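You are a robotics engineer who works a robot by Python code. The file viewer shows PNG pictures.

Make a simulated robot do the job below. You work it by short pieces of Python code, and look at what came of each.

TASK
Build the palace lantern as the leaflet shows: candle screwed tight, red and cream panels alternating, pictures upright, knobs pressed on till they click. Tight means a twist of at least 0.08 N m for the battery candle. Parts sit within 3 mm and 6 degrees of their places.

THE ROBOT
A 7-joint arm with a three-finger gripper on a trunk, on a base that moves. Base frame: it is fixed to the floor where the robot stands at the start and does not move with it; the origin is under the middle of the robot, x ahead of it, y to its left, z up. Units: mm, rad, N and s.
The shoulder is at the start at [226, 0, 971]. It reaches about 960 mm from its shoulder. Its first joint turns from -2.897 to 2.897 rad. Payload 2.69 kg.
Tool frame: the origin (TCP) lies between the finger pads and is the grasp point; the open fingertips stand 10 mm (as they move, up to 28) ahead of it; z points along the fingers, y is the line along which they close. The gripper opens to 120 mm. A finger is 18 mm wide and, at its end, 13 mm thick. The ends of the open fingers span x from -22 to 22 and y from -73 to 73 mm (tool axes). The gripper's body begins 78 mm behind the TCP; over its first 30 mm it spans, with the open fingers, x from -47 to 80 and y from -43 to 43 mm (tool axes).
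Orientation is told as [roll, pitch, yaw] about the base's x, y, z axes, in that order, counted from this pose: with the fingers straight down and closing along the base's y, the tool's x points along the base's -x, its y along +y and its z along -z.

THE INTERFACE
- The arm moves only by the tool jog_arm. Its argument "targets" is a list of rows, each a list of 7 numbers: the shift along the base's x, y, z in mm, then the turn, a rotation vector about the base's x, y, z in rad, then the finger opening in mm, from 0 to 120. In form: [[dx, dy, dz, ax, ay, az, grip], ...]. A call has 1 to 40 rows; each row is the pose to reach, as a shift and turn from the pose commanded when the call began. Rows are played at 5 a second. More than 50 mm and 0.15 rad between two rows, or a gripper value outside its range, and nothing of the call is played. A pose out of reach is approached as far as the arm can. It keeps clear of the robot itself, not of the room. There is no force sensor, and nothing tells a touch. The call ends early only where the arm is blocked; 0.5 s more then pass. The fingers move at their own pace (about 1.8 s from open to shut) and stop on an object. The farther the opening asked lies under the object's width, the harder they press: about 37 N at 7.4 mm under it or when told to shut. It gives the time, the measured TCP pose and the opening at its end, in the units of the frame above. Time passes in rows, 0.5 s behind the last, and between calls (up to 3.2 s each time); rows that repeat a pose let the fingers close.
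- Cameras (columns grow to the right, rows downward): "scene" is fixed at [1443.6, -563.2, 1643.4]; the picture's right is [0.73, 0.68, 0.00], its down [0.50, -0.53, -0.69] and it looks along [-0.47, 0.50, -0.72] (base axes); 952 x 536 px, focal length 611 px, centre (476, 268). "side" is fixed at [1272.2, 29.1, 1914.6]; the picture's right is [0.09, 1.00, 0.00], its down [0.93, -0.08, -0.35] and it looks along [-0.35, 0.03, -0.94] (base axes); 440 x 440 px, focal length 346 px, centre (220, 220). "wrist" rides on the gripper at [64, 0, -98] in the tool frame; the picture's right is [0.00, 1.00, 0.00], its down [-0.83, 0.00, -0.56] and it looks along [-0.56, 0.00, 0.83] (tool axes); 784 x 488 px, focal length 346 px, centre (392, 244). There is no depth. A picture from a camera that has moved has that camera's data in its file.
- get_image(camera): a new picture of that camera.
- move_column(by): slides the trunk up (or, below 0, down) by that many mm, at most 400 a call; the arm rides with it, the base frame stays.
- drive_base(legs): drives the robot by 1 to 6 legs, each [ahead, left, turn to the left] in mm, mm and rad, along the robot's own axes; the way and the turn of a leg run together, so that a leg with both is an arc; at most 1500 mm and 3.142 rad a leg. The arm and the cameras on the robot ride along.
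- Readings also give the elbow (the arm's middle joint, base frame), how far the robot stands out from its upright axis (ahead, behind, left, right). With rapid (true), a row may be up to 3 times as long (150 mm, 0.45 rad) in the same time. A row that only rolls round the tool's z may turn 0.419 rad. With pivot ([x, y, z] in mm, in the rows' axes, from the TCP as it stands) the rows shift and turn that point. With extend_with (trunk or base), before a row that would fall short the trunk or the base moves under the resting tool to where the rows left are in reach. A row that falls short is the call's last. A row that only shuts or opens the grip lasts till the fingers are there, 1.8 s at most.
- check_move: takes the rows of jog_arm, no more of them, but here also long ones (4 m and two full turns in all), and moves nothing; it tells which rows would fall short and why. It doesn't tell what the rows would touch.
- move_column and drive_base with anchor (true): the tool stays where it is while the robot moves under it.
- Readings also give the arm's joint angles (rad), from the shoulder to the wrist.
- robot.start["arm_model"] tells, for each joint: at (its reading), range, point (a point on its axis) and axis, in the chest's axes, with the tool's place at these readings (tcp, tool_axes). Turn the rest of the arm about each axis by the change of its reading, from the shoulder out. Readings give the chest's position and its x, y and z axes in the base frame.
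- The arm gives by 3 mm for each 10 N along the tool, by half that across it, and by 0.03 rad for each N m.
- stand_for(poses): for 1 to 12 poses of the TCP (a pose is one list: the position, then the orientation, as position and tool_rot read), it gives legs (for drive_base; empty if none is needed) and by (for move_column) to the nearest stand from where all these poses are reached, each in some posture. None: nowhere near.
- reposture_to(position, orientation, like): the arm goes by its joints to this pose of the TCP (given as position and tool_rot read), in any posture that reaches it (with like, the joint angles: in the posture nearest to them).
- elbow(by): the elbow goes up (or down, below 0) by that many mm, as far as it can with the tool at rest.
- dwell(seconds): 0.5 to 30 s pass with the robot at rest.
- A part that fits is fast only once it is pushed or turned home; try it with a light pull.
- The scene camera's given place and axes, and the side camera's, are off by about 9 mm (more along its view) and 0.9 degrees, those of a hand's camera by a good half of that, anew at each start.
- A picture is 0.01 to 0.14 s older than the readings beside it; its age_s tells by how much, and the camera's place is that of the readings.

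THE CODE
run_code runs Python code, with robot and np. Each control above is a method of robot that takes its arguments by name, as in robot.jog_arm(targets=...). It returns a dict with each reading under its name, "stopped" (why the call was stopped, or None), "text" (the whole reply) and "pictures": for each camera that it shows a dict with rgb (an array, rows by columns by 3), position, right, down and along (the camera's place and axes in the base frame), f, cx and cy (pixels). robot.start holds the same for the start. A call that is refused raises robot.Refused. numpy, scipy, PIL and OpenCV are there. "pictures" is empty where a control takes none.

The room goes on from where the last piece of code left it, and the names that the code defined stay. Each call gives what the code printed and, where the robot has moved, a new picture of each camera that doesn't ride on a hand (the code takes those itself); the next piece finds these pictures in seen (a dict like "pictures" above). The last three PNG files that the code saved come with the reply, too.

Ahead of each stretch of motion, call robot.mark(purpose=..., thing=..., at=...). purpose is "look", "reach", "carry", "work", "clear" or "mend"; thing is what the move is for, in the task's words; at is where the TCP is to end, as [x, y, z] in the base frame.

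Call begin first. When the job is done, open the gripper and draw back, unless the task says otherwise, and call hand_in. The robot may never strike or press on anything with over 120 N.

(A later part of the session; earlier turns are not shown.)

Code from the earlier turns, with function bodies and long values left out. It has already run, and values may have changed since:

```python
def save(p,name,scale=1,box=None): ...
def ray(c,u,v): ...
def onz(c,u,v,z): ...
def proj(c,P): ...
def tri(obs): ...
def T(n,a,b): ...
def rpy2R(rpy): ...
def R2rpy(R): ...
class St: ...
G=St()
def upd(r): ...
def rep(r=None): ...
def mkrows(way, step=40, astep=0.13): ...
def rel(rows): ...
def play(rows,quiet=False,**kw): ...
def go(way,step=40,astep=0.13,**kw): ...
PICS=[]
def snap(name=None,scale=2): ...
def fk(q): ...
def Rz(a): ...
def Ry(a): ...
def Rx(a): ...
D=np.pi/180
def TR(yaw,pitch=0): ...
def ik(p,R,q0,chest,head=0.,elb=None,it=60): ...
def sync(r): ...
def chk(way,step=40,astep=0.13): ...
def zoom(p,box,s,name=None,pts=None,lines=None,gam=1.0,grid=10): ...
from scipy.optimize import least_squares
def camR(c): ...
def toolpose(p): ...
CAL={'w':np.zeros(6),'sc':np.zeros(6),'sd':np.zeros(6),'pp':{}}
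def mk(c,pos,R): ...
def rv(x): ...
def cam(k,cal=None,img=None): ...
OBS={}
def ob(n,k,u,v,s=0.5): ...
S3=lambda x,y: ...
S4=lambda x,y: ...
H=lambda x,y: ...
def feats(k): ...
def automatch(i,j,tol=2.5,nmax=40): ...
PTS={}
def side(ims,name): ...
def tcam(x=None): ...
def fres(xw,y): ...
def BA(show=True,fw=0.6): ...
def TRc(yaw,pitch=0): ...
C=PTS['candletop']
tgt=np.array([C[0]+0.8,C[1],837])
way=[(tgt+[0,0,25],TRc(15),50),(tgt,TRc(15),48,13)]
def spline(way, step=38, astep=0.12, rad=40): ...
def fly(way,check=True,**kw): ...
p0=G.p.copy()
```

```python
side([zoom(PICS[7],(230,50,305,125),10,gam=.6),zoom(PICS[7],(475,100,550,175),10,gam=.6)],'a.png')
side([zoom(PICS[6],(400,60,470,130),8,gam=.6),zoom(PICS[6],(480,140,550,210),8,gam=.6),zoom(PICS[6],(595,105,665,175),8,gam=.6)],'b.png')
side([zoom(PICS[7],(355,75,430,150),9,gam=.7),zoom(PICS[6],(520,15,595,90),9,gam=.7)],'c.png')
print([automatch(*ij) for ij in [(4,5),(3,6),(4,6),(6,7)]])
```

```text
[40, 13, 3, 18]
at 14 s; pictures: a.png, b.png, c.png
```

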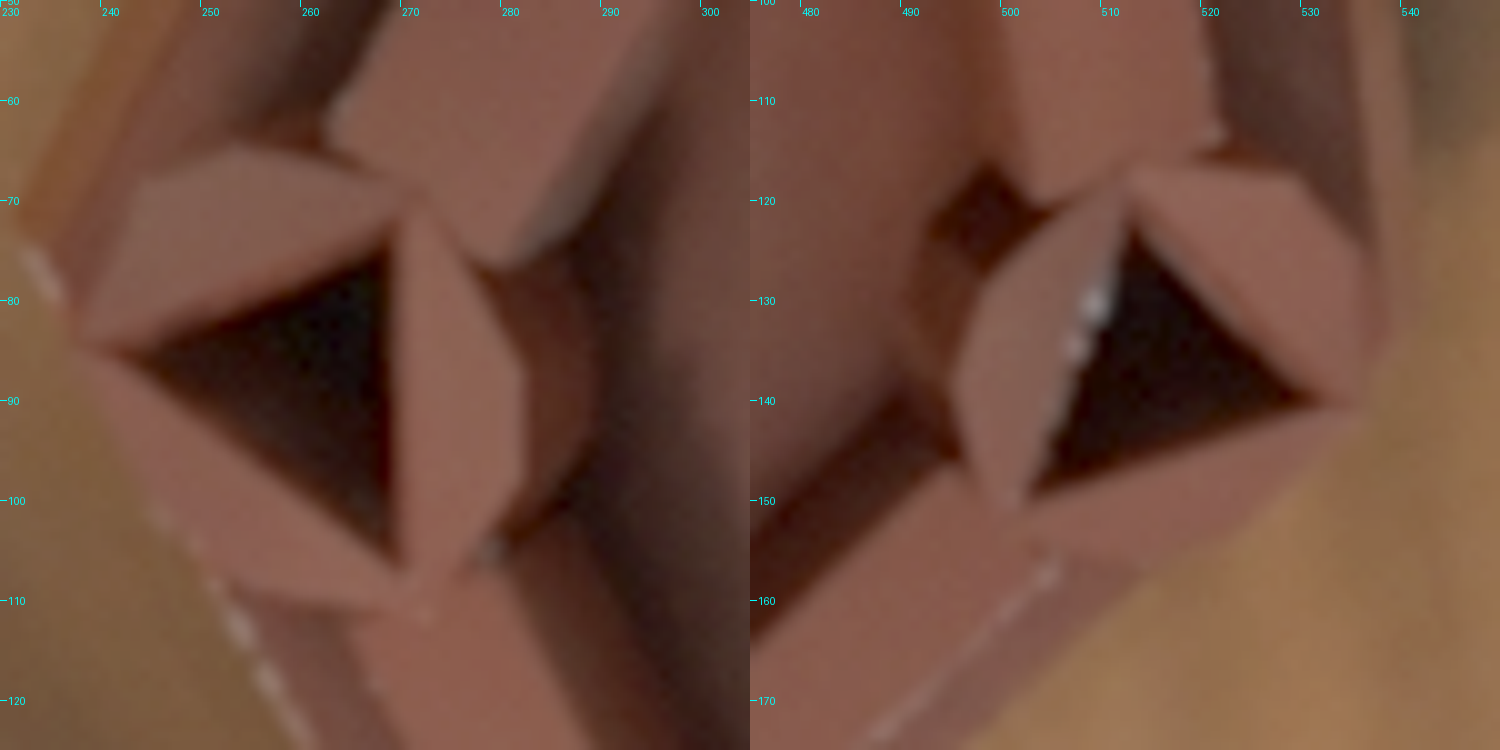

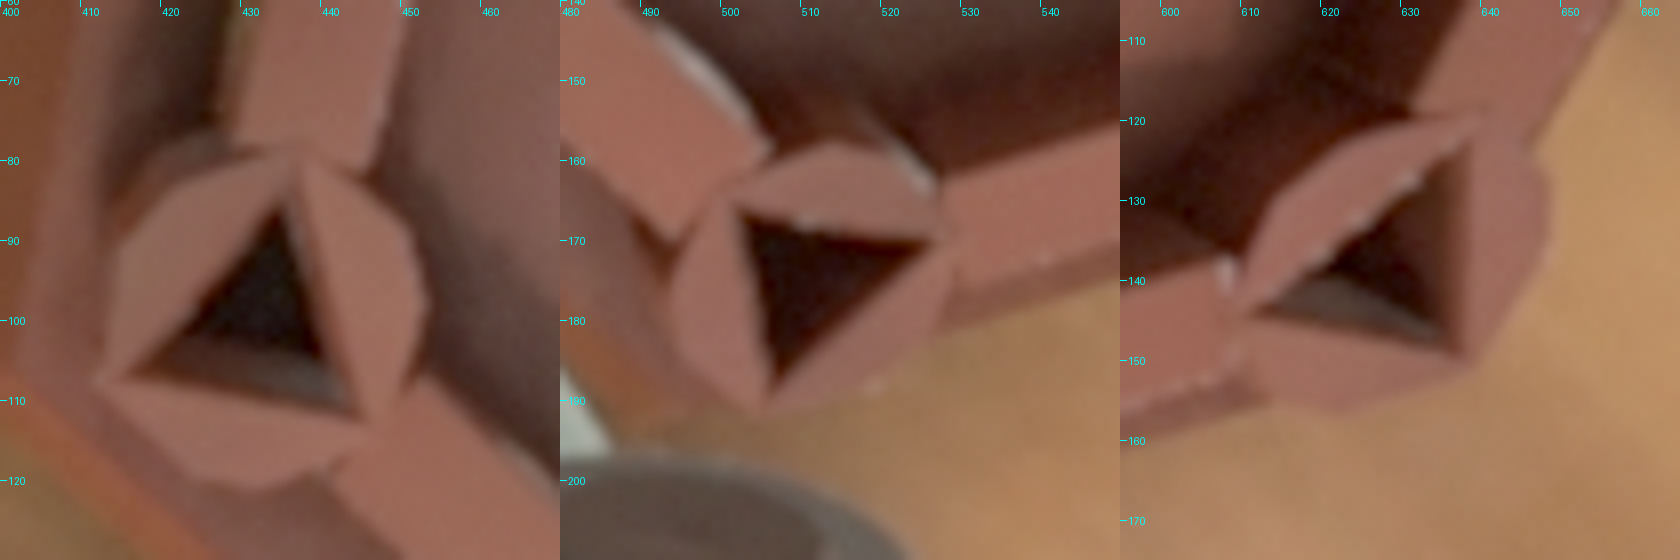

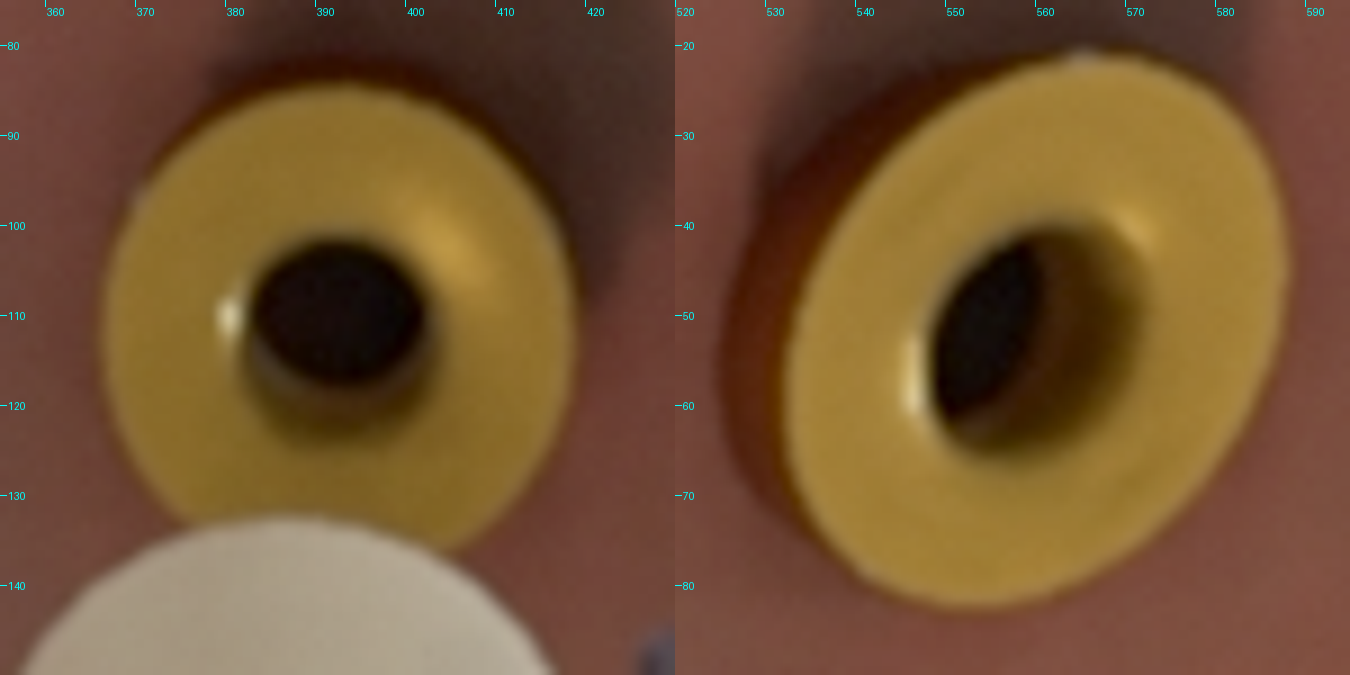

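```python
ob('sock',7,392.7,112,.4);ob('sock',6,559.8,52,.4);ob('sock','sc',470.9,186.8)
ob('Ta',7,260,87.8);ob('Ta',6,431.7,100.4);ob('Tc',7,516.4,136.3);ob('Tc',6,629,138.5)
ob('k3',6,*H(1148,475),1);ob('k1',6,*H(1317,413),1);ob('k2',6,*H(1336,524),1);ob('k3',7,*H(748,570),1)
ob('bk1',5,*H(364,204));ob('bk2',5,*H(905,202));ob('bk3',5,*H(854,803));ob('rh5',5,*H(228,497),.7);ob('rh4',5,*H(288,691),.7);ob('rh3',5,*H(107,739),.7)
ob('bk3',6,*H(138,400),.7);ob('tc1',7,*H(1295,616),1)
BA(['sock','T','k','bk3','tc'])
print({k:np.round(v,1).tolist() for k,v in CAL['pp'].items()})
SK=PTS['sock'];zt=(PTS['Ta'][2]+PTS['Tc'][2])/2
for k,q in [(7,(260,87.8)),(6,(431.7,100.4)),(6,(511.8,175)),(7,(516.4,136.3)),(6,(629,138.5))]:
    d=onz(cam(k),*q,zt)-SK;print(k,d,np.hypot(*d[:2]).round(1),(np.arctan2(d[1],d[0])/D).round(1))
for q in [(238.5,84.5),(270.5,70),(271,109)]: print(onz(cam(7),*q,zt)-PTS['Ta'])
def edgefit(c,curve,x0,prior=None,rng=3,it=4,chan=None,sign=0,show=None):
    # curve(x)-> list of 3D polylines; fits x to the strongest edges near them
    cs=c if isinstance(c,list) else [c]
    from scipy.ndimage import map_coordinates,gaussian_filter
    ims=[np.stack([gaussian_filter(cc['rgb'][...,j].astype(float),0.6) for j in range(3)],-1) for cc in cs]
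    x=np.array(x0,float)
    for k in range(it):
        data=[]
        for ci,(cc,im) in enumerate(zip(cs,ims)):
            for li,L in enumerate(curve(x)):
                uv=proj(cc,L);t=np.gradient(uv,axis=0);n=np.c_[-t[:,1],t[:,0]];n/=np.linalg.norm(n,axis=1)[:,None]+1e-9
                ss=np.arange(-rng-.5,rng+.51,.25);Q=uv[:,None]+n[:,None]*ss[None,:,None]-.5
                V=np.stack([map_coordinates(im[...,j],[Q[...,1],Q[...,0]],order=1,mode='nearest') for j in range(3)],-1)
                g=V[:,4:]-V[:,:-4];g=np.linalg.norm(g,axis=-1) if chan is None else (np.abs(g@chan) if sign==0 else sign*(g@chan))
                j=g.argmax(1);ok=(j>0)&(j<g.shape[1]-1)&(g.max(1)>3)&(uv[:,0]>2)&(uv[:,0]<im.shape[1]-2)&(uv[:,1]>2)&(uv[:,1]<im.shape[0]-2)
                data.append((ci,li,ok,uv+n*ss[j+2][:,None],n))
        def f(y):
            Ls=curve(y);r=[((proj(cs[ci],Ls[li])-q)*n).sum(1)[ok] for ci,li,ok,q,n in data]
            if prior is not None: r.append((y-np.array(x0))/np.array(prior))
            return np.concatenate(r)
        s=least_squares(f,x,loss='soft_l1',f_scale=0.4);x=s.x;rng=max(1.5,rng*0.7)
    return x,round(float(np.median(np.abs(s.fun))),2),len(s.fun)
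def circ(cx,cy,z,r,a0=0,a1=360,n=40):
    a=np.linspace(a0,a1,n)*D;return np.c_[cx+r*np.cos(a),cy+r*np.sin(a),np.full(n,z)]
tc=tcam();tc['rgb']=PICS[7]['rgb']
xb=edgefit(tc,lambda x:[circ(x[0],x[1],65.3,x[2],-70,70)],[0,0,16],[3,3,.05]);print('bottom',xb)
xt=edgefit(tc,lambda x:[circ(x[0],x[1],12,x[2],-60,60),circ(x[0],x[1],12,x[2],100,150),circ(x[0],x[1],12,x[2],210,260)],[0,0,16],[3,3,1]);print('top',xt)
zoom(tc,(330,120,440,270),7,'a.png',lines=[proj(tc,circ(*xb[0][:2],65.3,16)),proj(tc,circ(*xt[0][:2],12,xt[0][2]))])
```

```text
rms 0.73 w [-1.8  4.   1.7 -0.3 -9.  -6.5] +- [0.4 0.2 1.  1.1 1.  0.8] sc [-5.1  1.7 -9.4 -5.  -2.  -3.4] sd [ 0.1 -0.6  0.8 -0.8 -4.2 -5.4]
bk3 [1095.7  -19.9  773.4] [0.7, 0.4, 0.7, 0.4, 0.3, 0.4, 0.7]
sock [723.5 179.2 796.7] [0.0, 0.5, 0.1, 0.1, 0.3]
k5 [ 883.3 -245.1  760. ] [0.1, 0.1, 0.4]
k6 [ 759.2 -535.2  759.7] [0.0, 0.1, 0.1]
tc3 [ 647.8 -581.   746.5] [0.2, 0.3, 0.1, 0.3]
tc4 [1236.3 -501.4  748.6] [0.6, 0.4, 0.4]
tc1 [504.6 466.1 747.1] [0.6, 0.9, 0.3]
tc2 [1094.5  542.7  747.5] [0.2, 0.3]
k1 [714.8 372.8 758.6] [0.1, 0.1, 0.2]
k2 [734.1 445.4 758.8] [0.1, 0.1, 0.1]
k3 [788.9 349.6 758.5] [0.1, 0.2, 0.2, 0.1]
k4 [979.9 452.1 758.9] [0.1, 0.1]
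Ta [801.8 143.8 794.6] [0.3, 0.3]
Tc [ 425.9  927.  -295.9] [72.2, 19.8]
{0: [0.3, -0.2, -0.1, -0.0, -0.1, -0.2], 1: [-0.2, -0.3, -0.0, -0.2, 0.3, -0.5], 2: [0.0, 0.7, 0.3, 0.4, -0.5, 0.1], 3: [0.2, -0.3, -0.2, 0.1, -0.1, 0.7], 4: [0.1, 0.3, 0.1, 0.0, -0.2, 0.2], 5: [-0.3, -0.3, -0.1, -0.0, 0.3, -0.7], 6: [-0.1, 0.2, -0.1, -0.3, 0.4, 0.0], 7: [0.1, -0.0, 0.2, 0.3, -0.4, -0.1]}
7 [ 296.4    2.7 -547.3] 296.4 0.5
6 [ 121.2   79.1 -547.3] 144.7 33.1
6 [  95.5  347.7 -547.3] 360.6 74.6
7 [-216.9  241.5 -547.3] 324.6 131.9
6 [-146.5  460.3 -547.3] 483.0 107.7
[ 259.    20.8 -545.3]
[ 181.6   12.8 -545.3]
[ 214.6   83.  -545.3]
bottom (array([-0.2, -0.2, 16. ]), 0.21, 43)
top (array([ 1. ,  0.2, 15.6]), 0.23, 108)
at 14 s; pictures: a.png
```

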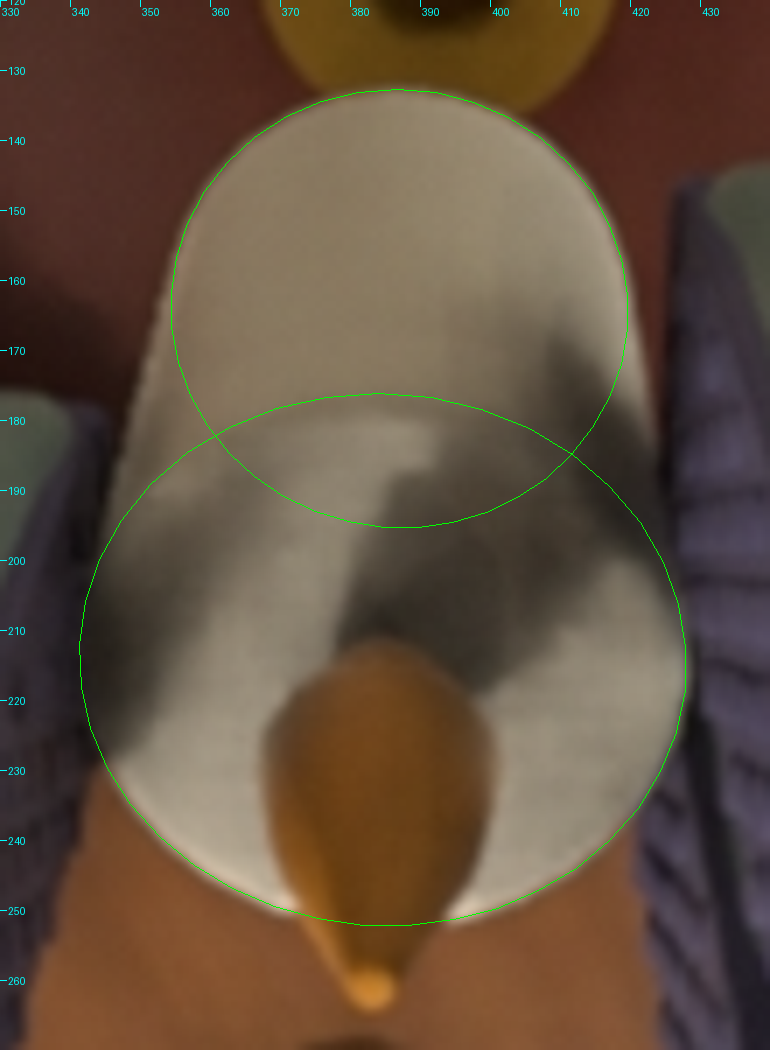

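```python
del OBS['Tc']
BA(['sock','T','k','bk3','tc','candle','pf','pt'])
SK=PTS['sock'];zt=795.5
for k,q in [(7,(260,87.8)),(6,(431.7,100.4)),(6,(511.8,175)),(7,(516.4,136.3)),(6,(629,138.5))]:
    d=onz(cam(k),*q,zt)-SK;print(k,d,np.hypot(*d[:2]).round(1),(np.arctan2(d[1],d[0])/D).round(1))
for q in [(238.5,84.5),(270.5,70),(271,109)]: print(onz(cam(7),*q,zt)-PTS['Ta'])
print(edgefit([cam(6),cam(7)],lambda x:[circ(x[0],x[1],x[2],x[3],130,380)],[*SK,16.5]))
print(cam(7)['tp'],G.p)
```

```text
rms 0.48 w [-1.8  4.   1.7 -0.3 -8.9 -6.5] +- [0.4 0.2 1.  1.1 1.  0.8] sc [-5.1  1.7 -9.5 -5.  -1.9 -3.4] sd [ 0.1 -0.6  0.7 -0.8 -4.2 -5.4]
bk3 [1095.7  -19.9  773.4] [0.7, 0.4, 0.7, 0.4, 0.3, 0.4, 0.7]
sock [723.5 179.2 796.7] [0.0, 0.5, 0.1, 0.1, 0.2]
k5 [ 883.3 -245.1  760. ] [0.1, 0.1, 0.4]
k6 [ 759.2 -535.1  759.7] [0.0, 0.1, 0.1]
tc3 [ 647.8 -581.   746.5] [0.2, 0.3, 0.1, 0.3]
tc4 [1236.3 -501.4  748.5] [0.6, 0.4, 0.4]
tc1 [504.5 466.2 746.9] [0.6, 0.9, 0.3]
tc2 [1094.5  542.7  747.5] [0.2, 0.3]
candletop [ 909.9 -102.4  825.7] [0.2, 0.4, 0.7, 0.1]
k1 [714.9 372.8 758.7] [0.1, 0.2, 0.2]
k2 [734.1 445.4 758.9] [0.1, 0.1, 0.1]
k3 [788.9 349.6 758.4] [0.1, 0.2, 0.1, 0.1]
k4 [979.9 452.1 758.9] [0.1, 0.1]
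ptA [955.2 -89.8 913.4] [0.2, 0.5]
pfA [955.9 -90.3 772.8] [0.1, 0.2]
Ta [801.8 143.8 794.7] [0.2, 0.3]
7 [ 78.1 -35.4  -1.2] 85.7 -24.4
6 [ 78.2 -35.8  -1.2] 86.0 -24.6
6 [70.  50.2 -1.2] 86.1 35.6
7 [-77.3  36.9  -1.2] 85.7 154.5
6 [-7.4 86.2 -1.2] 86.5 94.9
[12.1 -5.2  0.8]
[-11.3  -7.6   0.8]
[-1.3 13.7  0.8]
(array([723.7, 180.1, 795.7,  17.2]), 0.24, 80)
[726.9 186.6 935.8] [728. 186. 935.]
at 14 s; pictures: none, as the robot has not moved
```

```python
LC=np.array([723.7,179.8,795.7]);LA=-24.7
upd(robot.elbow(by=70));rep()
go([([724.3,179.5,880],TRc(78),None)],step=28)
p=snap('w.png');k=len(PICS)-1
print(cam(k)['tp'])
```

```text
t 15.4 pos [727.8, 186.0, 935.2] rot [-0.002, -0.003, 1.306] w 31.2 meas-cmd [-0.2  0.   0.2] [0.002 -0.001 -0.003] q [0.702, 2.093, -1.325, 2.3, -1.026, 1.395, -2.833] elb [711.9, -171.8, 1217.6] stop None
t 16.3 pos [724.9, 180.4, 880.0] rot [0.0, -0.001, 1.359] w 31.2 meas-cmd [0.6 0.9 0. ] [0.001 0.002 -0.002] q [0.649, 1.852, -1.4, 2.377, -1.255, 1.482, -2.761] elb [749.3, -177.2, 1135.3] stop None
pic 8
[724.4 180.5 880.5]
at 16 s; pictures: scene, side, w.png
```

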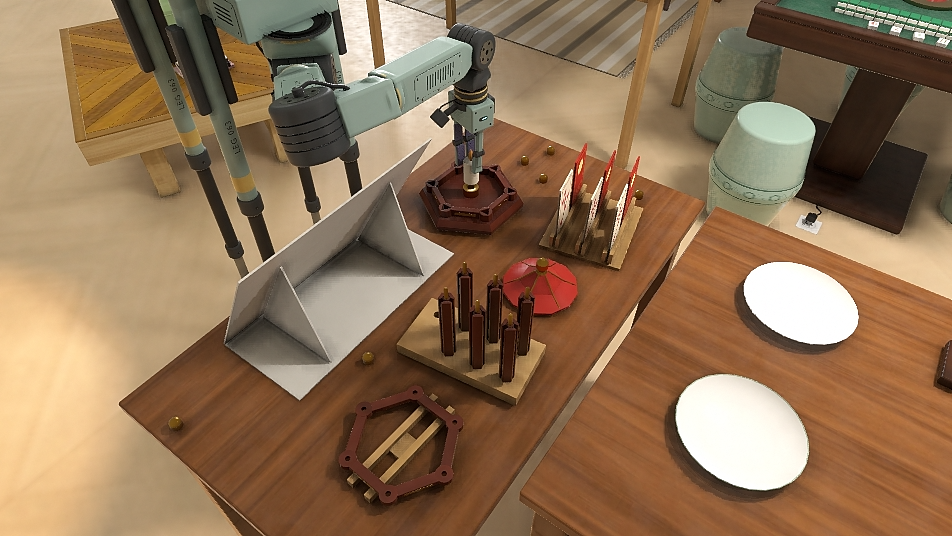

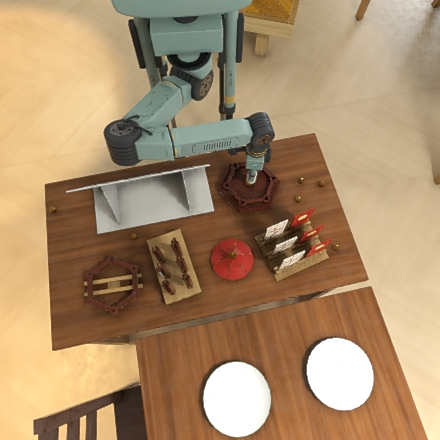

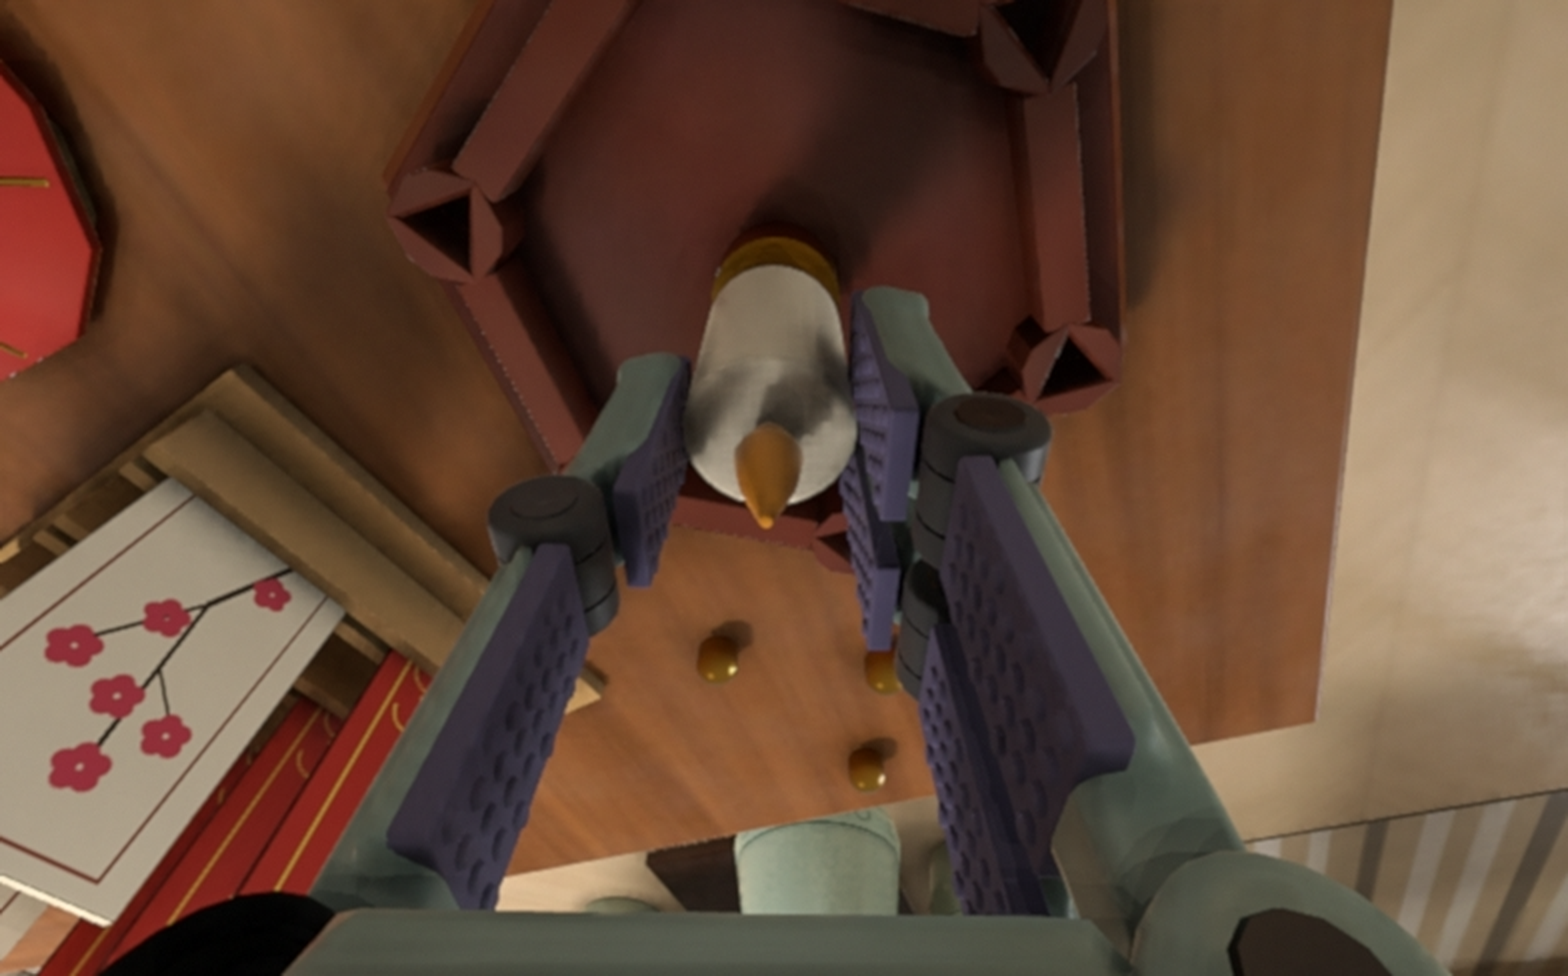

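```python
def tcimg(k):
    c=tcam();c['rgb']=PICS[k]['rgb'];return c
def totool(k,P): c=cam(k);return (np.array(P)-c['tp'])@c['tR']
def toworld(k,P): c=cam(k);return np.array(P)@c['tR'].T+c['tp']
x,e,n=edgefit(cam(8),lambda x:[circ(x[0],x[1],795.7,17.2,258-70,258+70)],LC[:2],rng=2.5);print(x,e,n)
print('stud tip at',toworld(8,[-0.2,-0.2,76]))
# model of the post seats
def seg(a,b,n=8,m=0.15):
    t=np.linspace(m,1-m,n)[:,None];return np.array(a)*(1-t)+np.array(b)*t
def e2(a): return np.array([np.cos(a*D),np.sin(a*D),0])
def seats(x,idx,r=13.3):
    L=[]
    for i in idx:
        a=x[3]+60*i;c=np.array(x[:3])+x[4]*e2(a);V=[c+r*e2(a+120*j) for j in range(3)]
        L+=[seg(V[j],V[(j+1)%3]) for j in range(3)]
    return L
x,e,n=edgefit([cam(7),cam(8)],lambda x:seats(x,[0,3,4],x[5]),[*LC,LA,86,13],prior=[2,2,1,2,1,2]);print(np.round(x,2).tolist(),e,n)
zoom(cam(8),(180,0,580,220),4,'a.png',gam=.6,lines=[proj(cam(8),L) for L in seats(x,[0,3,4],x[5])]+[proj(cam(8),circ(*LC,17.2))],grid=20)
zoom(seen['scene'],(440,150,510,215),12,'b.png',gam=.7)
zoom(robot.get_image(camera='scene')['pictures']['scene'],(440,150,510,215),12,'b.png',gam=.7)
```

```text
[724.5 180.2] 0.24 40
stud tip at [724.7 180.7 804.5]
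[724.32, 180.49, 796.89, -25.05, 85.35, 11.45] 0.46 119
at 16 s; pictures: a.png, b.png
```

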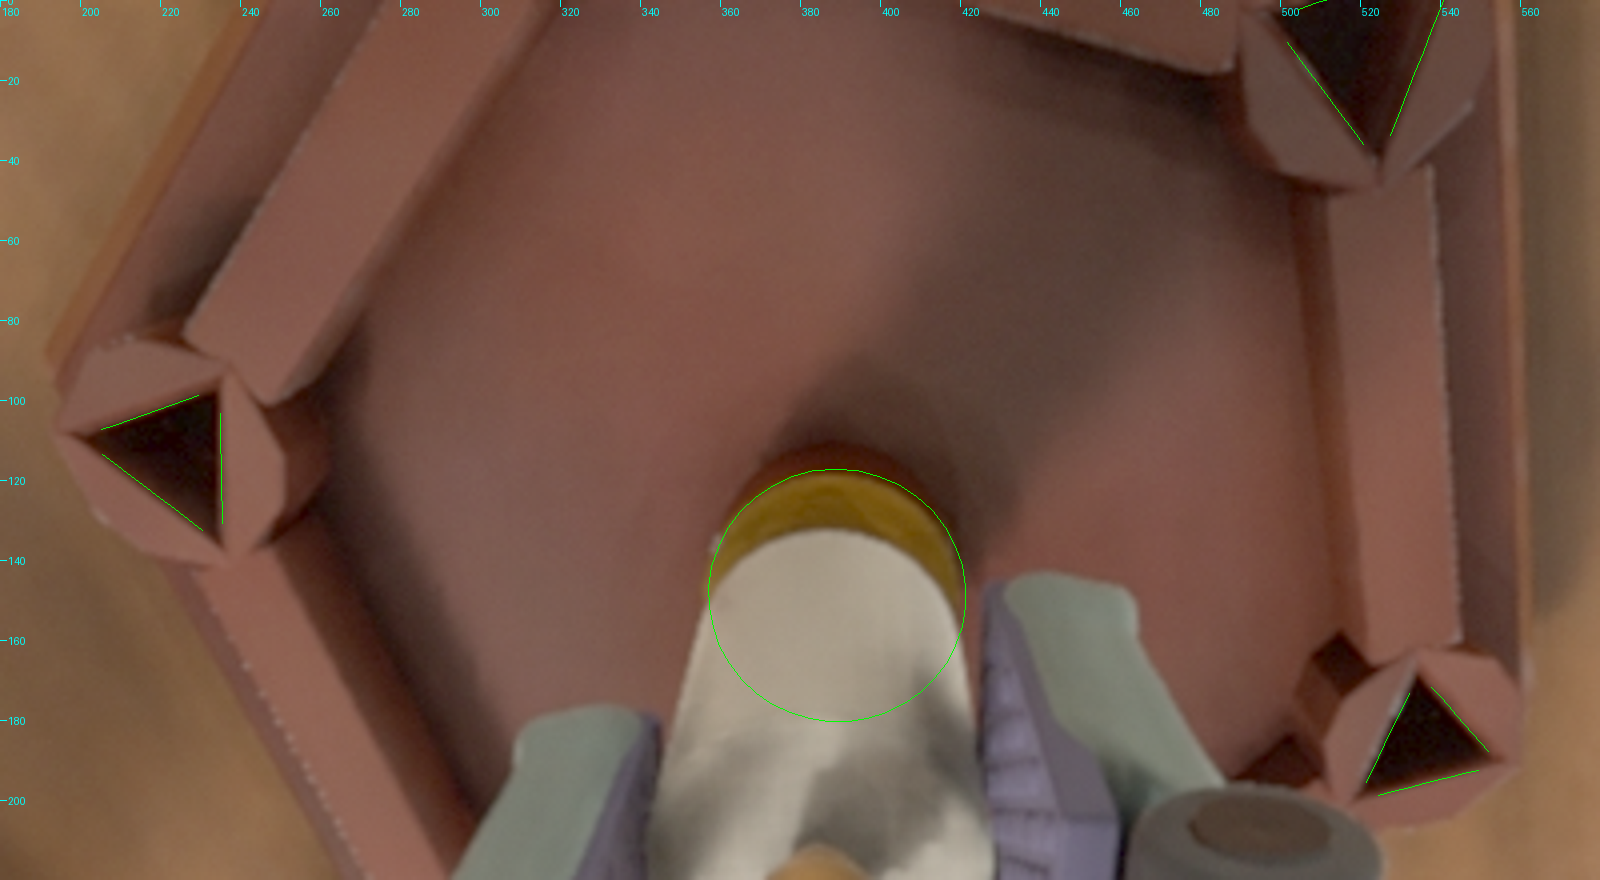

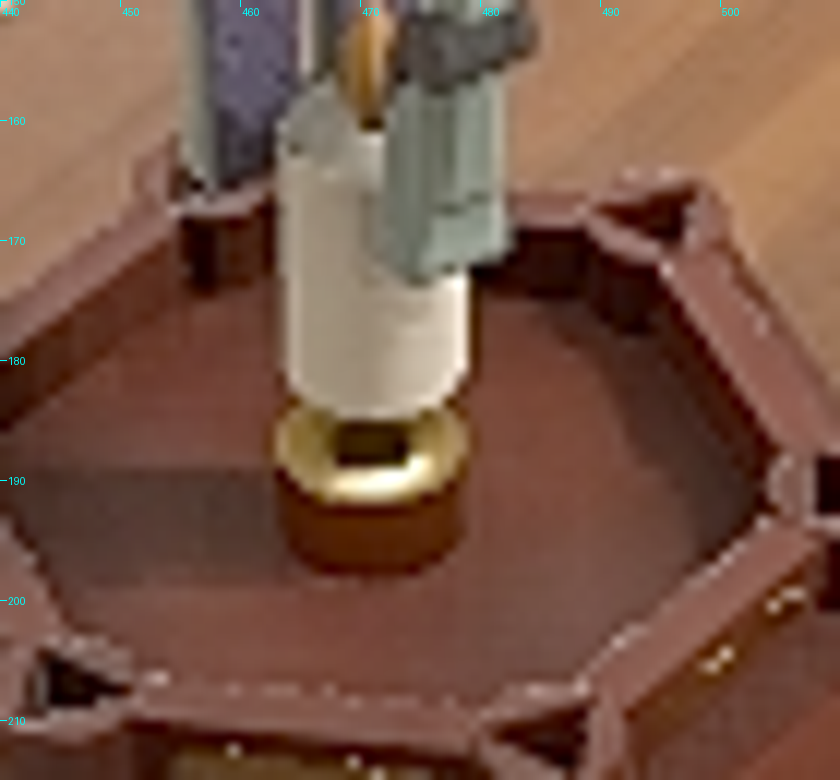

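```python
robot.mark(purpose='carry',thing='battery candle',at=[724,180,864])
go([([724.1,179.2,864],None,None)],step=4)
p=snap();k=len(PICS)-1;print(cam(k)['tp'])
def scn(): return robot.get_image(camera='scene')['pictures']['scene']
side([zoom(scn(),(440,150,510,215),12,gam=.7),zoom(p,(330,100,450,280),4.3,gam=.7)],'a.png')
```

```text
t 17.4 pos [724.5, 179.9, 869.4] rot [0.002, 0.0, 1.359] w 31.2 meas-cmd [0.4 0.7 5.4] [0.000 0.004 -0.002] q [0.644, 1.84, -1.436, 2.384, -1.286, 1.466, -2.756] elb [752.7, -179.3, 1128.6] stop None
pic 9
[724.6 179.5 869. ]
at 17 s; pictures: scene, side, a.png
```

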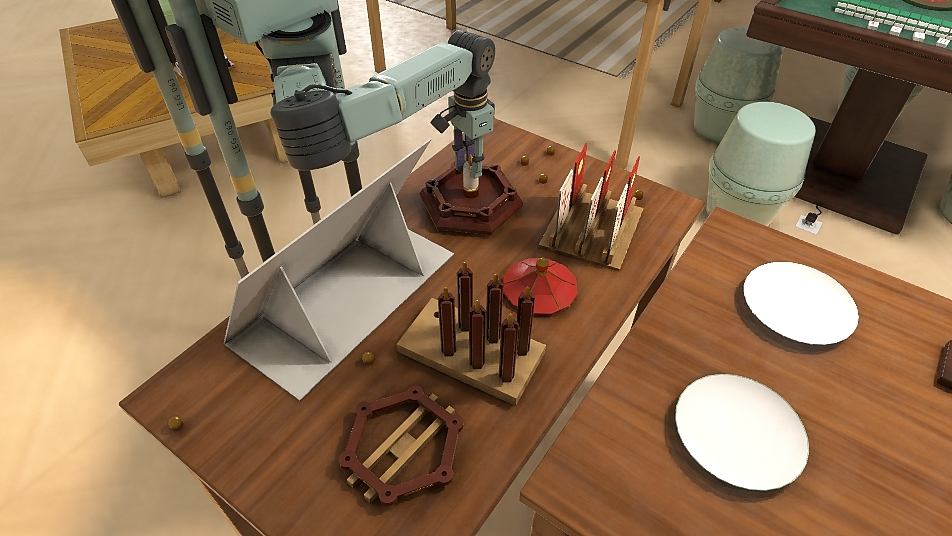

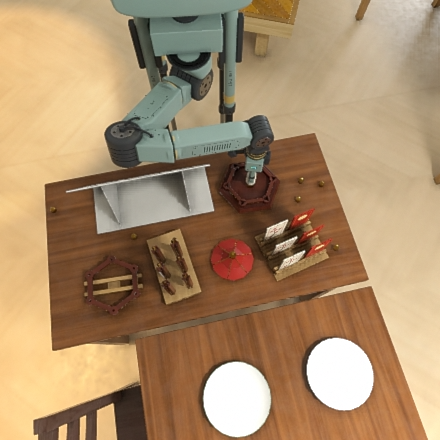

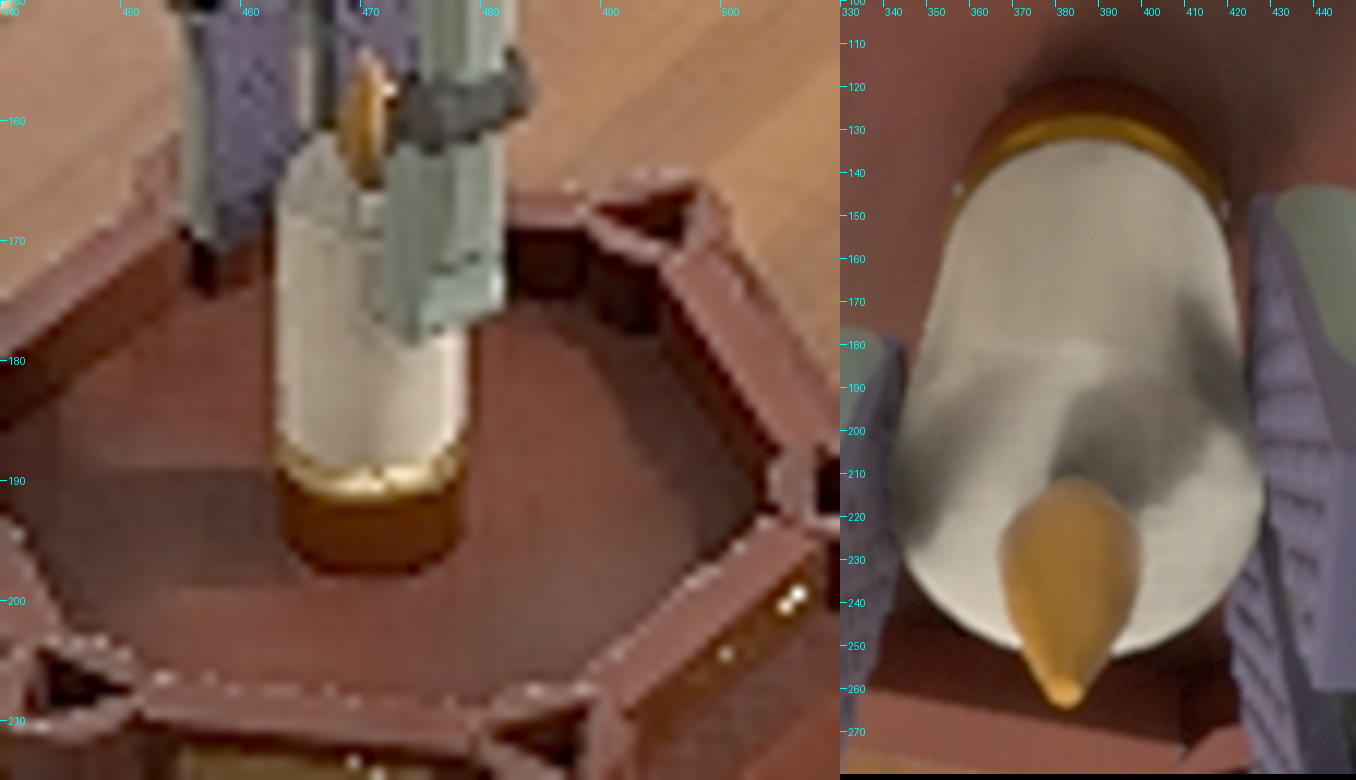

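```python
def roll(deg,astep=0.3,grip=None,quiet=False):
    # positive = clockwise seen from above
    n=int(np.ceil(abs(deg*D)/astep));g=G.grip if grip is None else grip
    rows=[(G.p.copy(),G.R@Rz(deg*D*i/n),g) for i in range(1,n+1)]
    return play(rows,quiet=quiet)
robot.mark(purpose='work',thing='battery candle',at=[724,180,865])
roll(150)
p=snap('w.png');k=len(PICS)-1;print(cam(k)['tp'])
side([zoom(scn(),(410,140,540,250),8,gam=.7)],'a.png')
```

```text
t 19.6 pos [724.1, 179.7, 867.7] rot [0.003, -0.003, -1.25] w 31.2 meas-cmd [0.  0.5 3.7] [-0.002 -0.002 0.007] q [0.651, 1.899, -1.452, 2.386, -1.262, 1.414, -0.161] elb [745.8, -177.9, 1151.3] stop None
pic 10
[724.2 180.4 867.8]
at 20 s; pictures: scene, side, w.png, a.png
```

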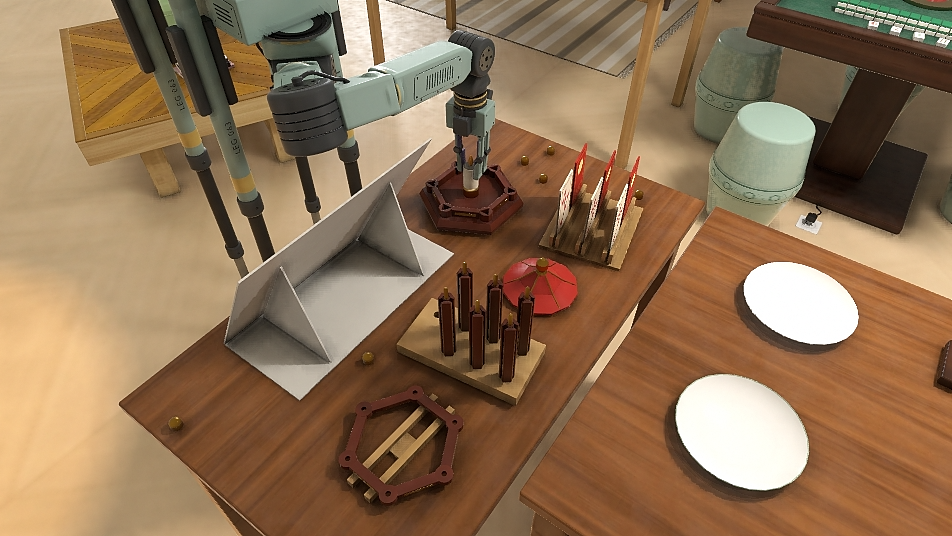

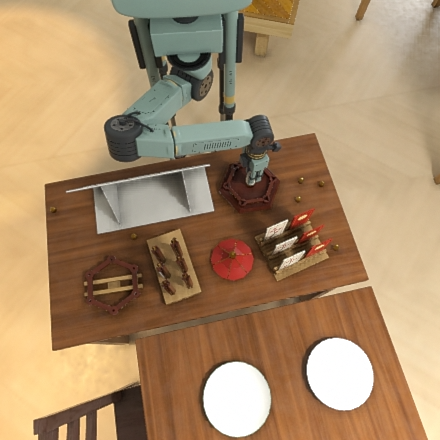

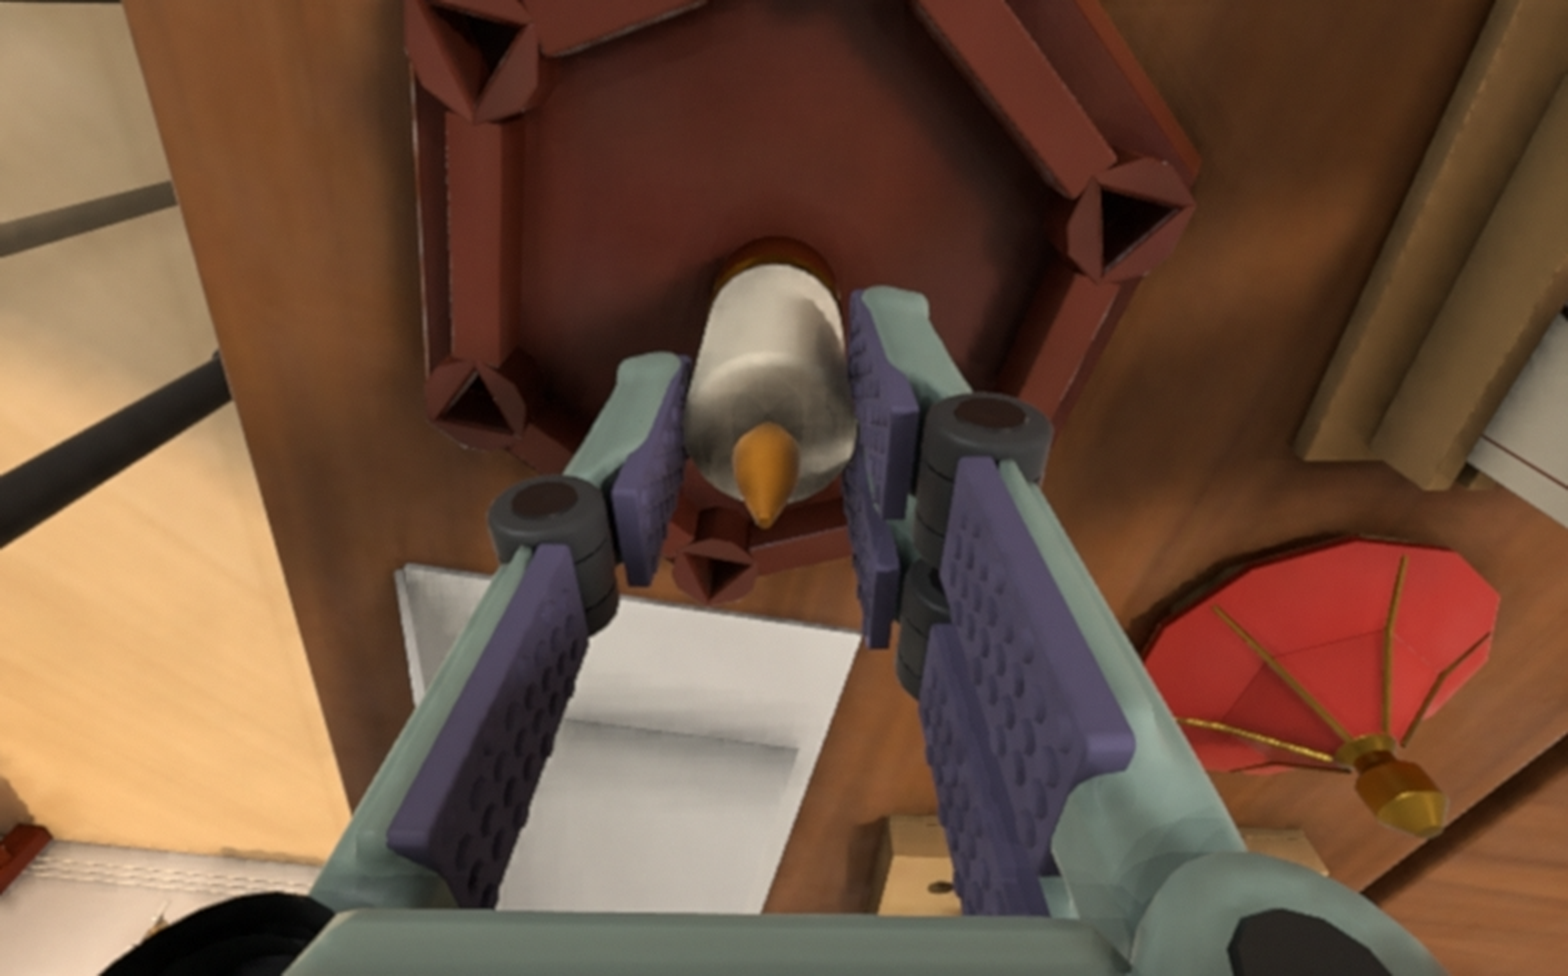

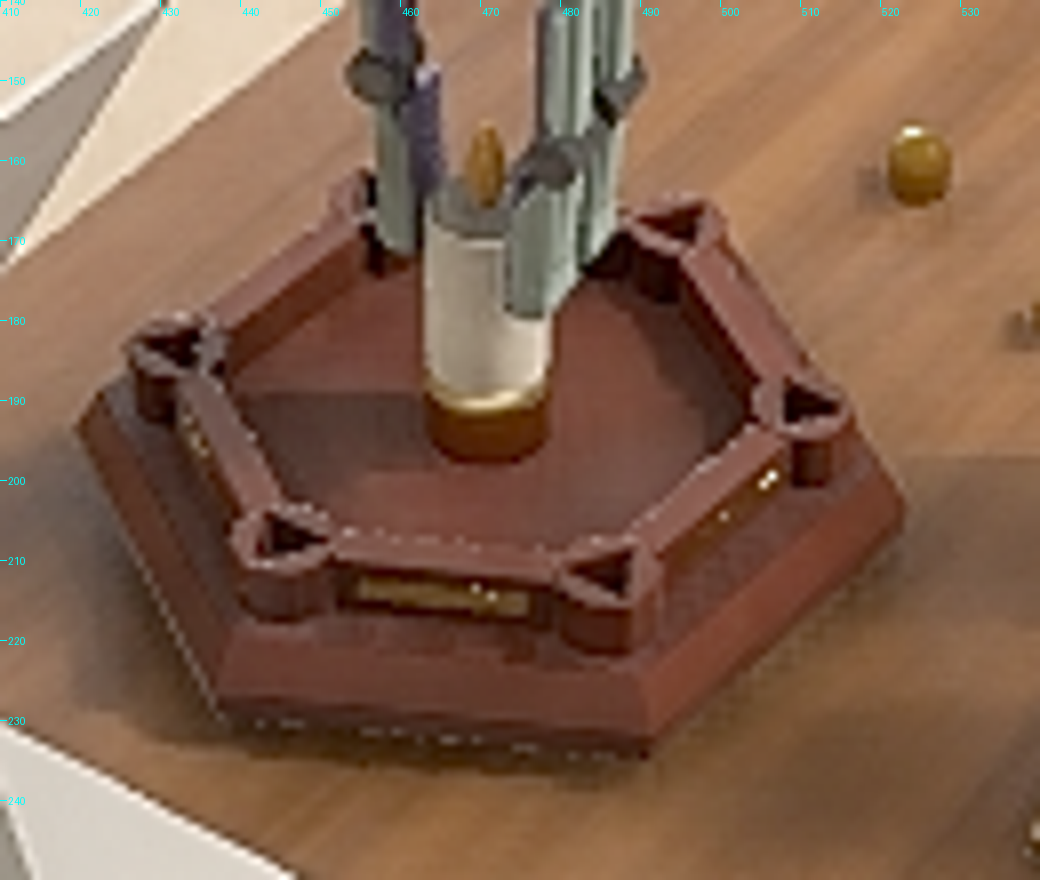

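```python
def fitbase(k,idx,x0=None,show=None):
    x0=[LC[0],LC[1],LA] if x0 is None else x0
    cv=lambda x:seats([x[0],x[1],796.5,x[2],85.5],idx,11.5)
    x,e,n=edgefit(cam(k),cv,x0,prior=[3,3,3],rng=4,it=6,chan=np.array([1.,.3,.3]))
    if show: zoom(cam(k),(170,0,620,320),3.5,show,gam=.6,lines=[proj(cam(k),L) for L in cv(x)],grid=20)
    print('base',np.round(x,2).tolist(),e,n);return x
x=fitbase(10,[0,2,3,5],show='a.png')
if abs(x[2]-LA)<1.5:
    roll(165)
    p=snap('w.png');k=len(PICS)-1;print(cam(k)['tp'])
```

```text
base [724.3, 179.77, -24.87] 0.53 48
t 22.0 pos [725.8, 179.7, 866.9] rot [0.002, 0.004, 2.152] w 31.2 meas-cmd [1.7 0.5 2.9] [-0.004 0.001 0.005] q [0.653, 1.944, -1.471, 2.384, -1.239, 1.372, 2.704] elb [744.1, -174.0, 1163.9] stop None
pic 11
[725.1 180.7 866.8]
at 22 s; pictures: scene, side, a.png, w.png
```

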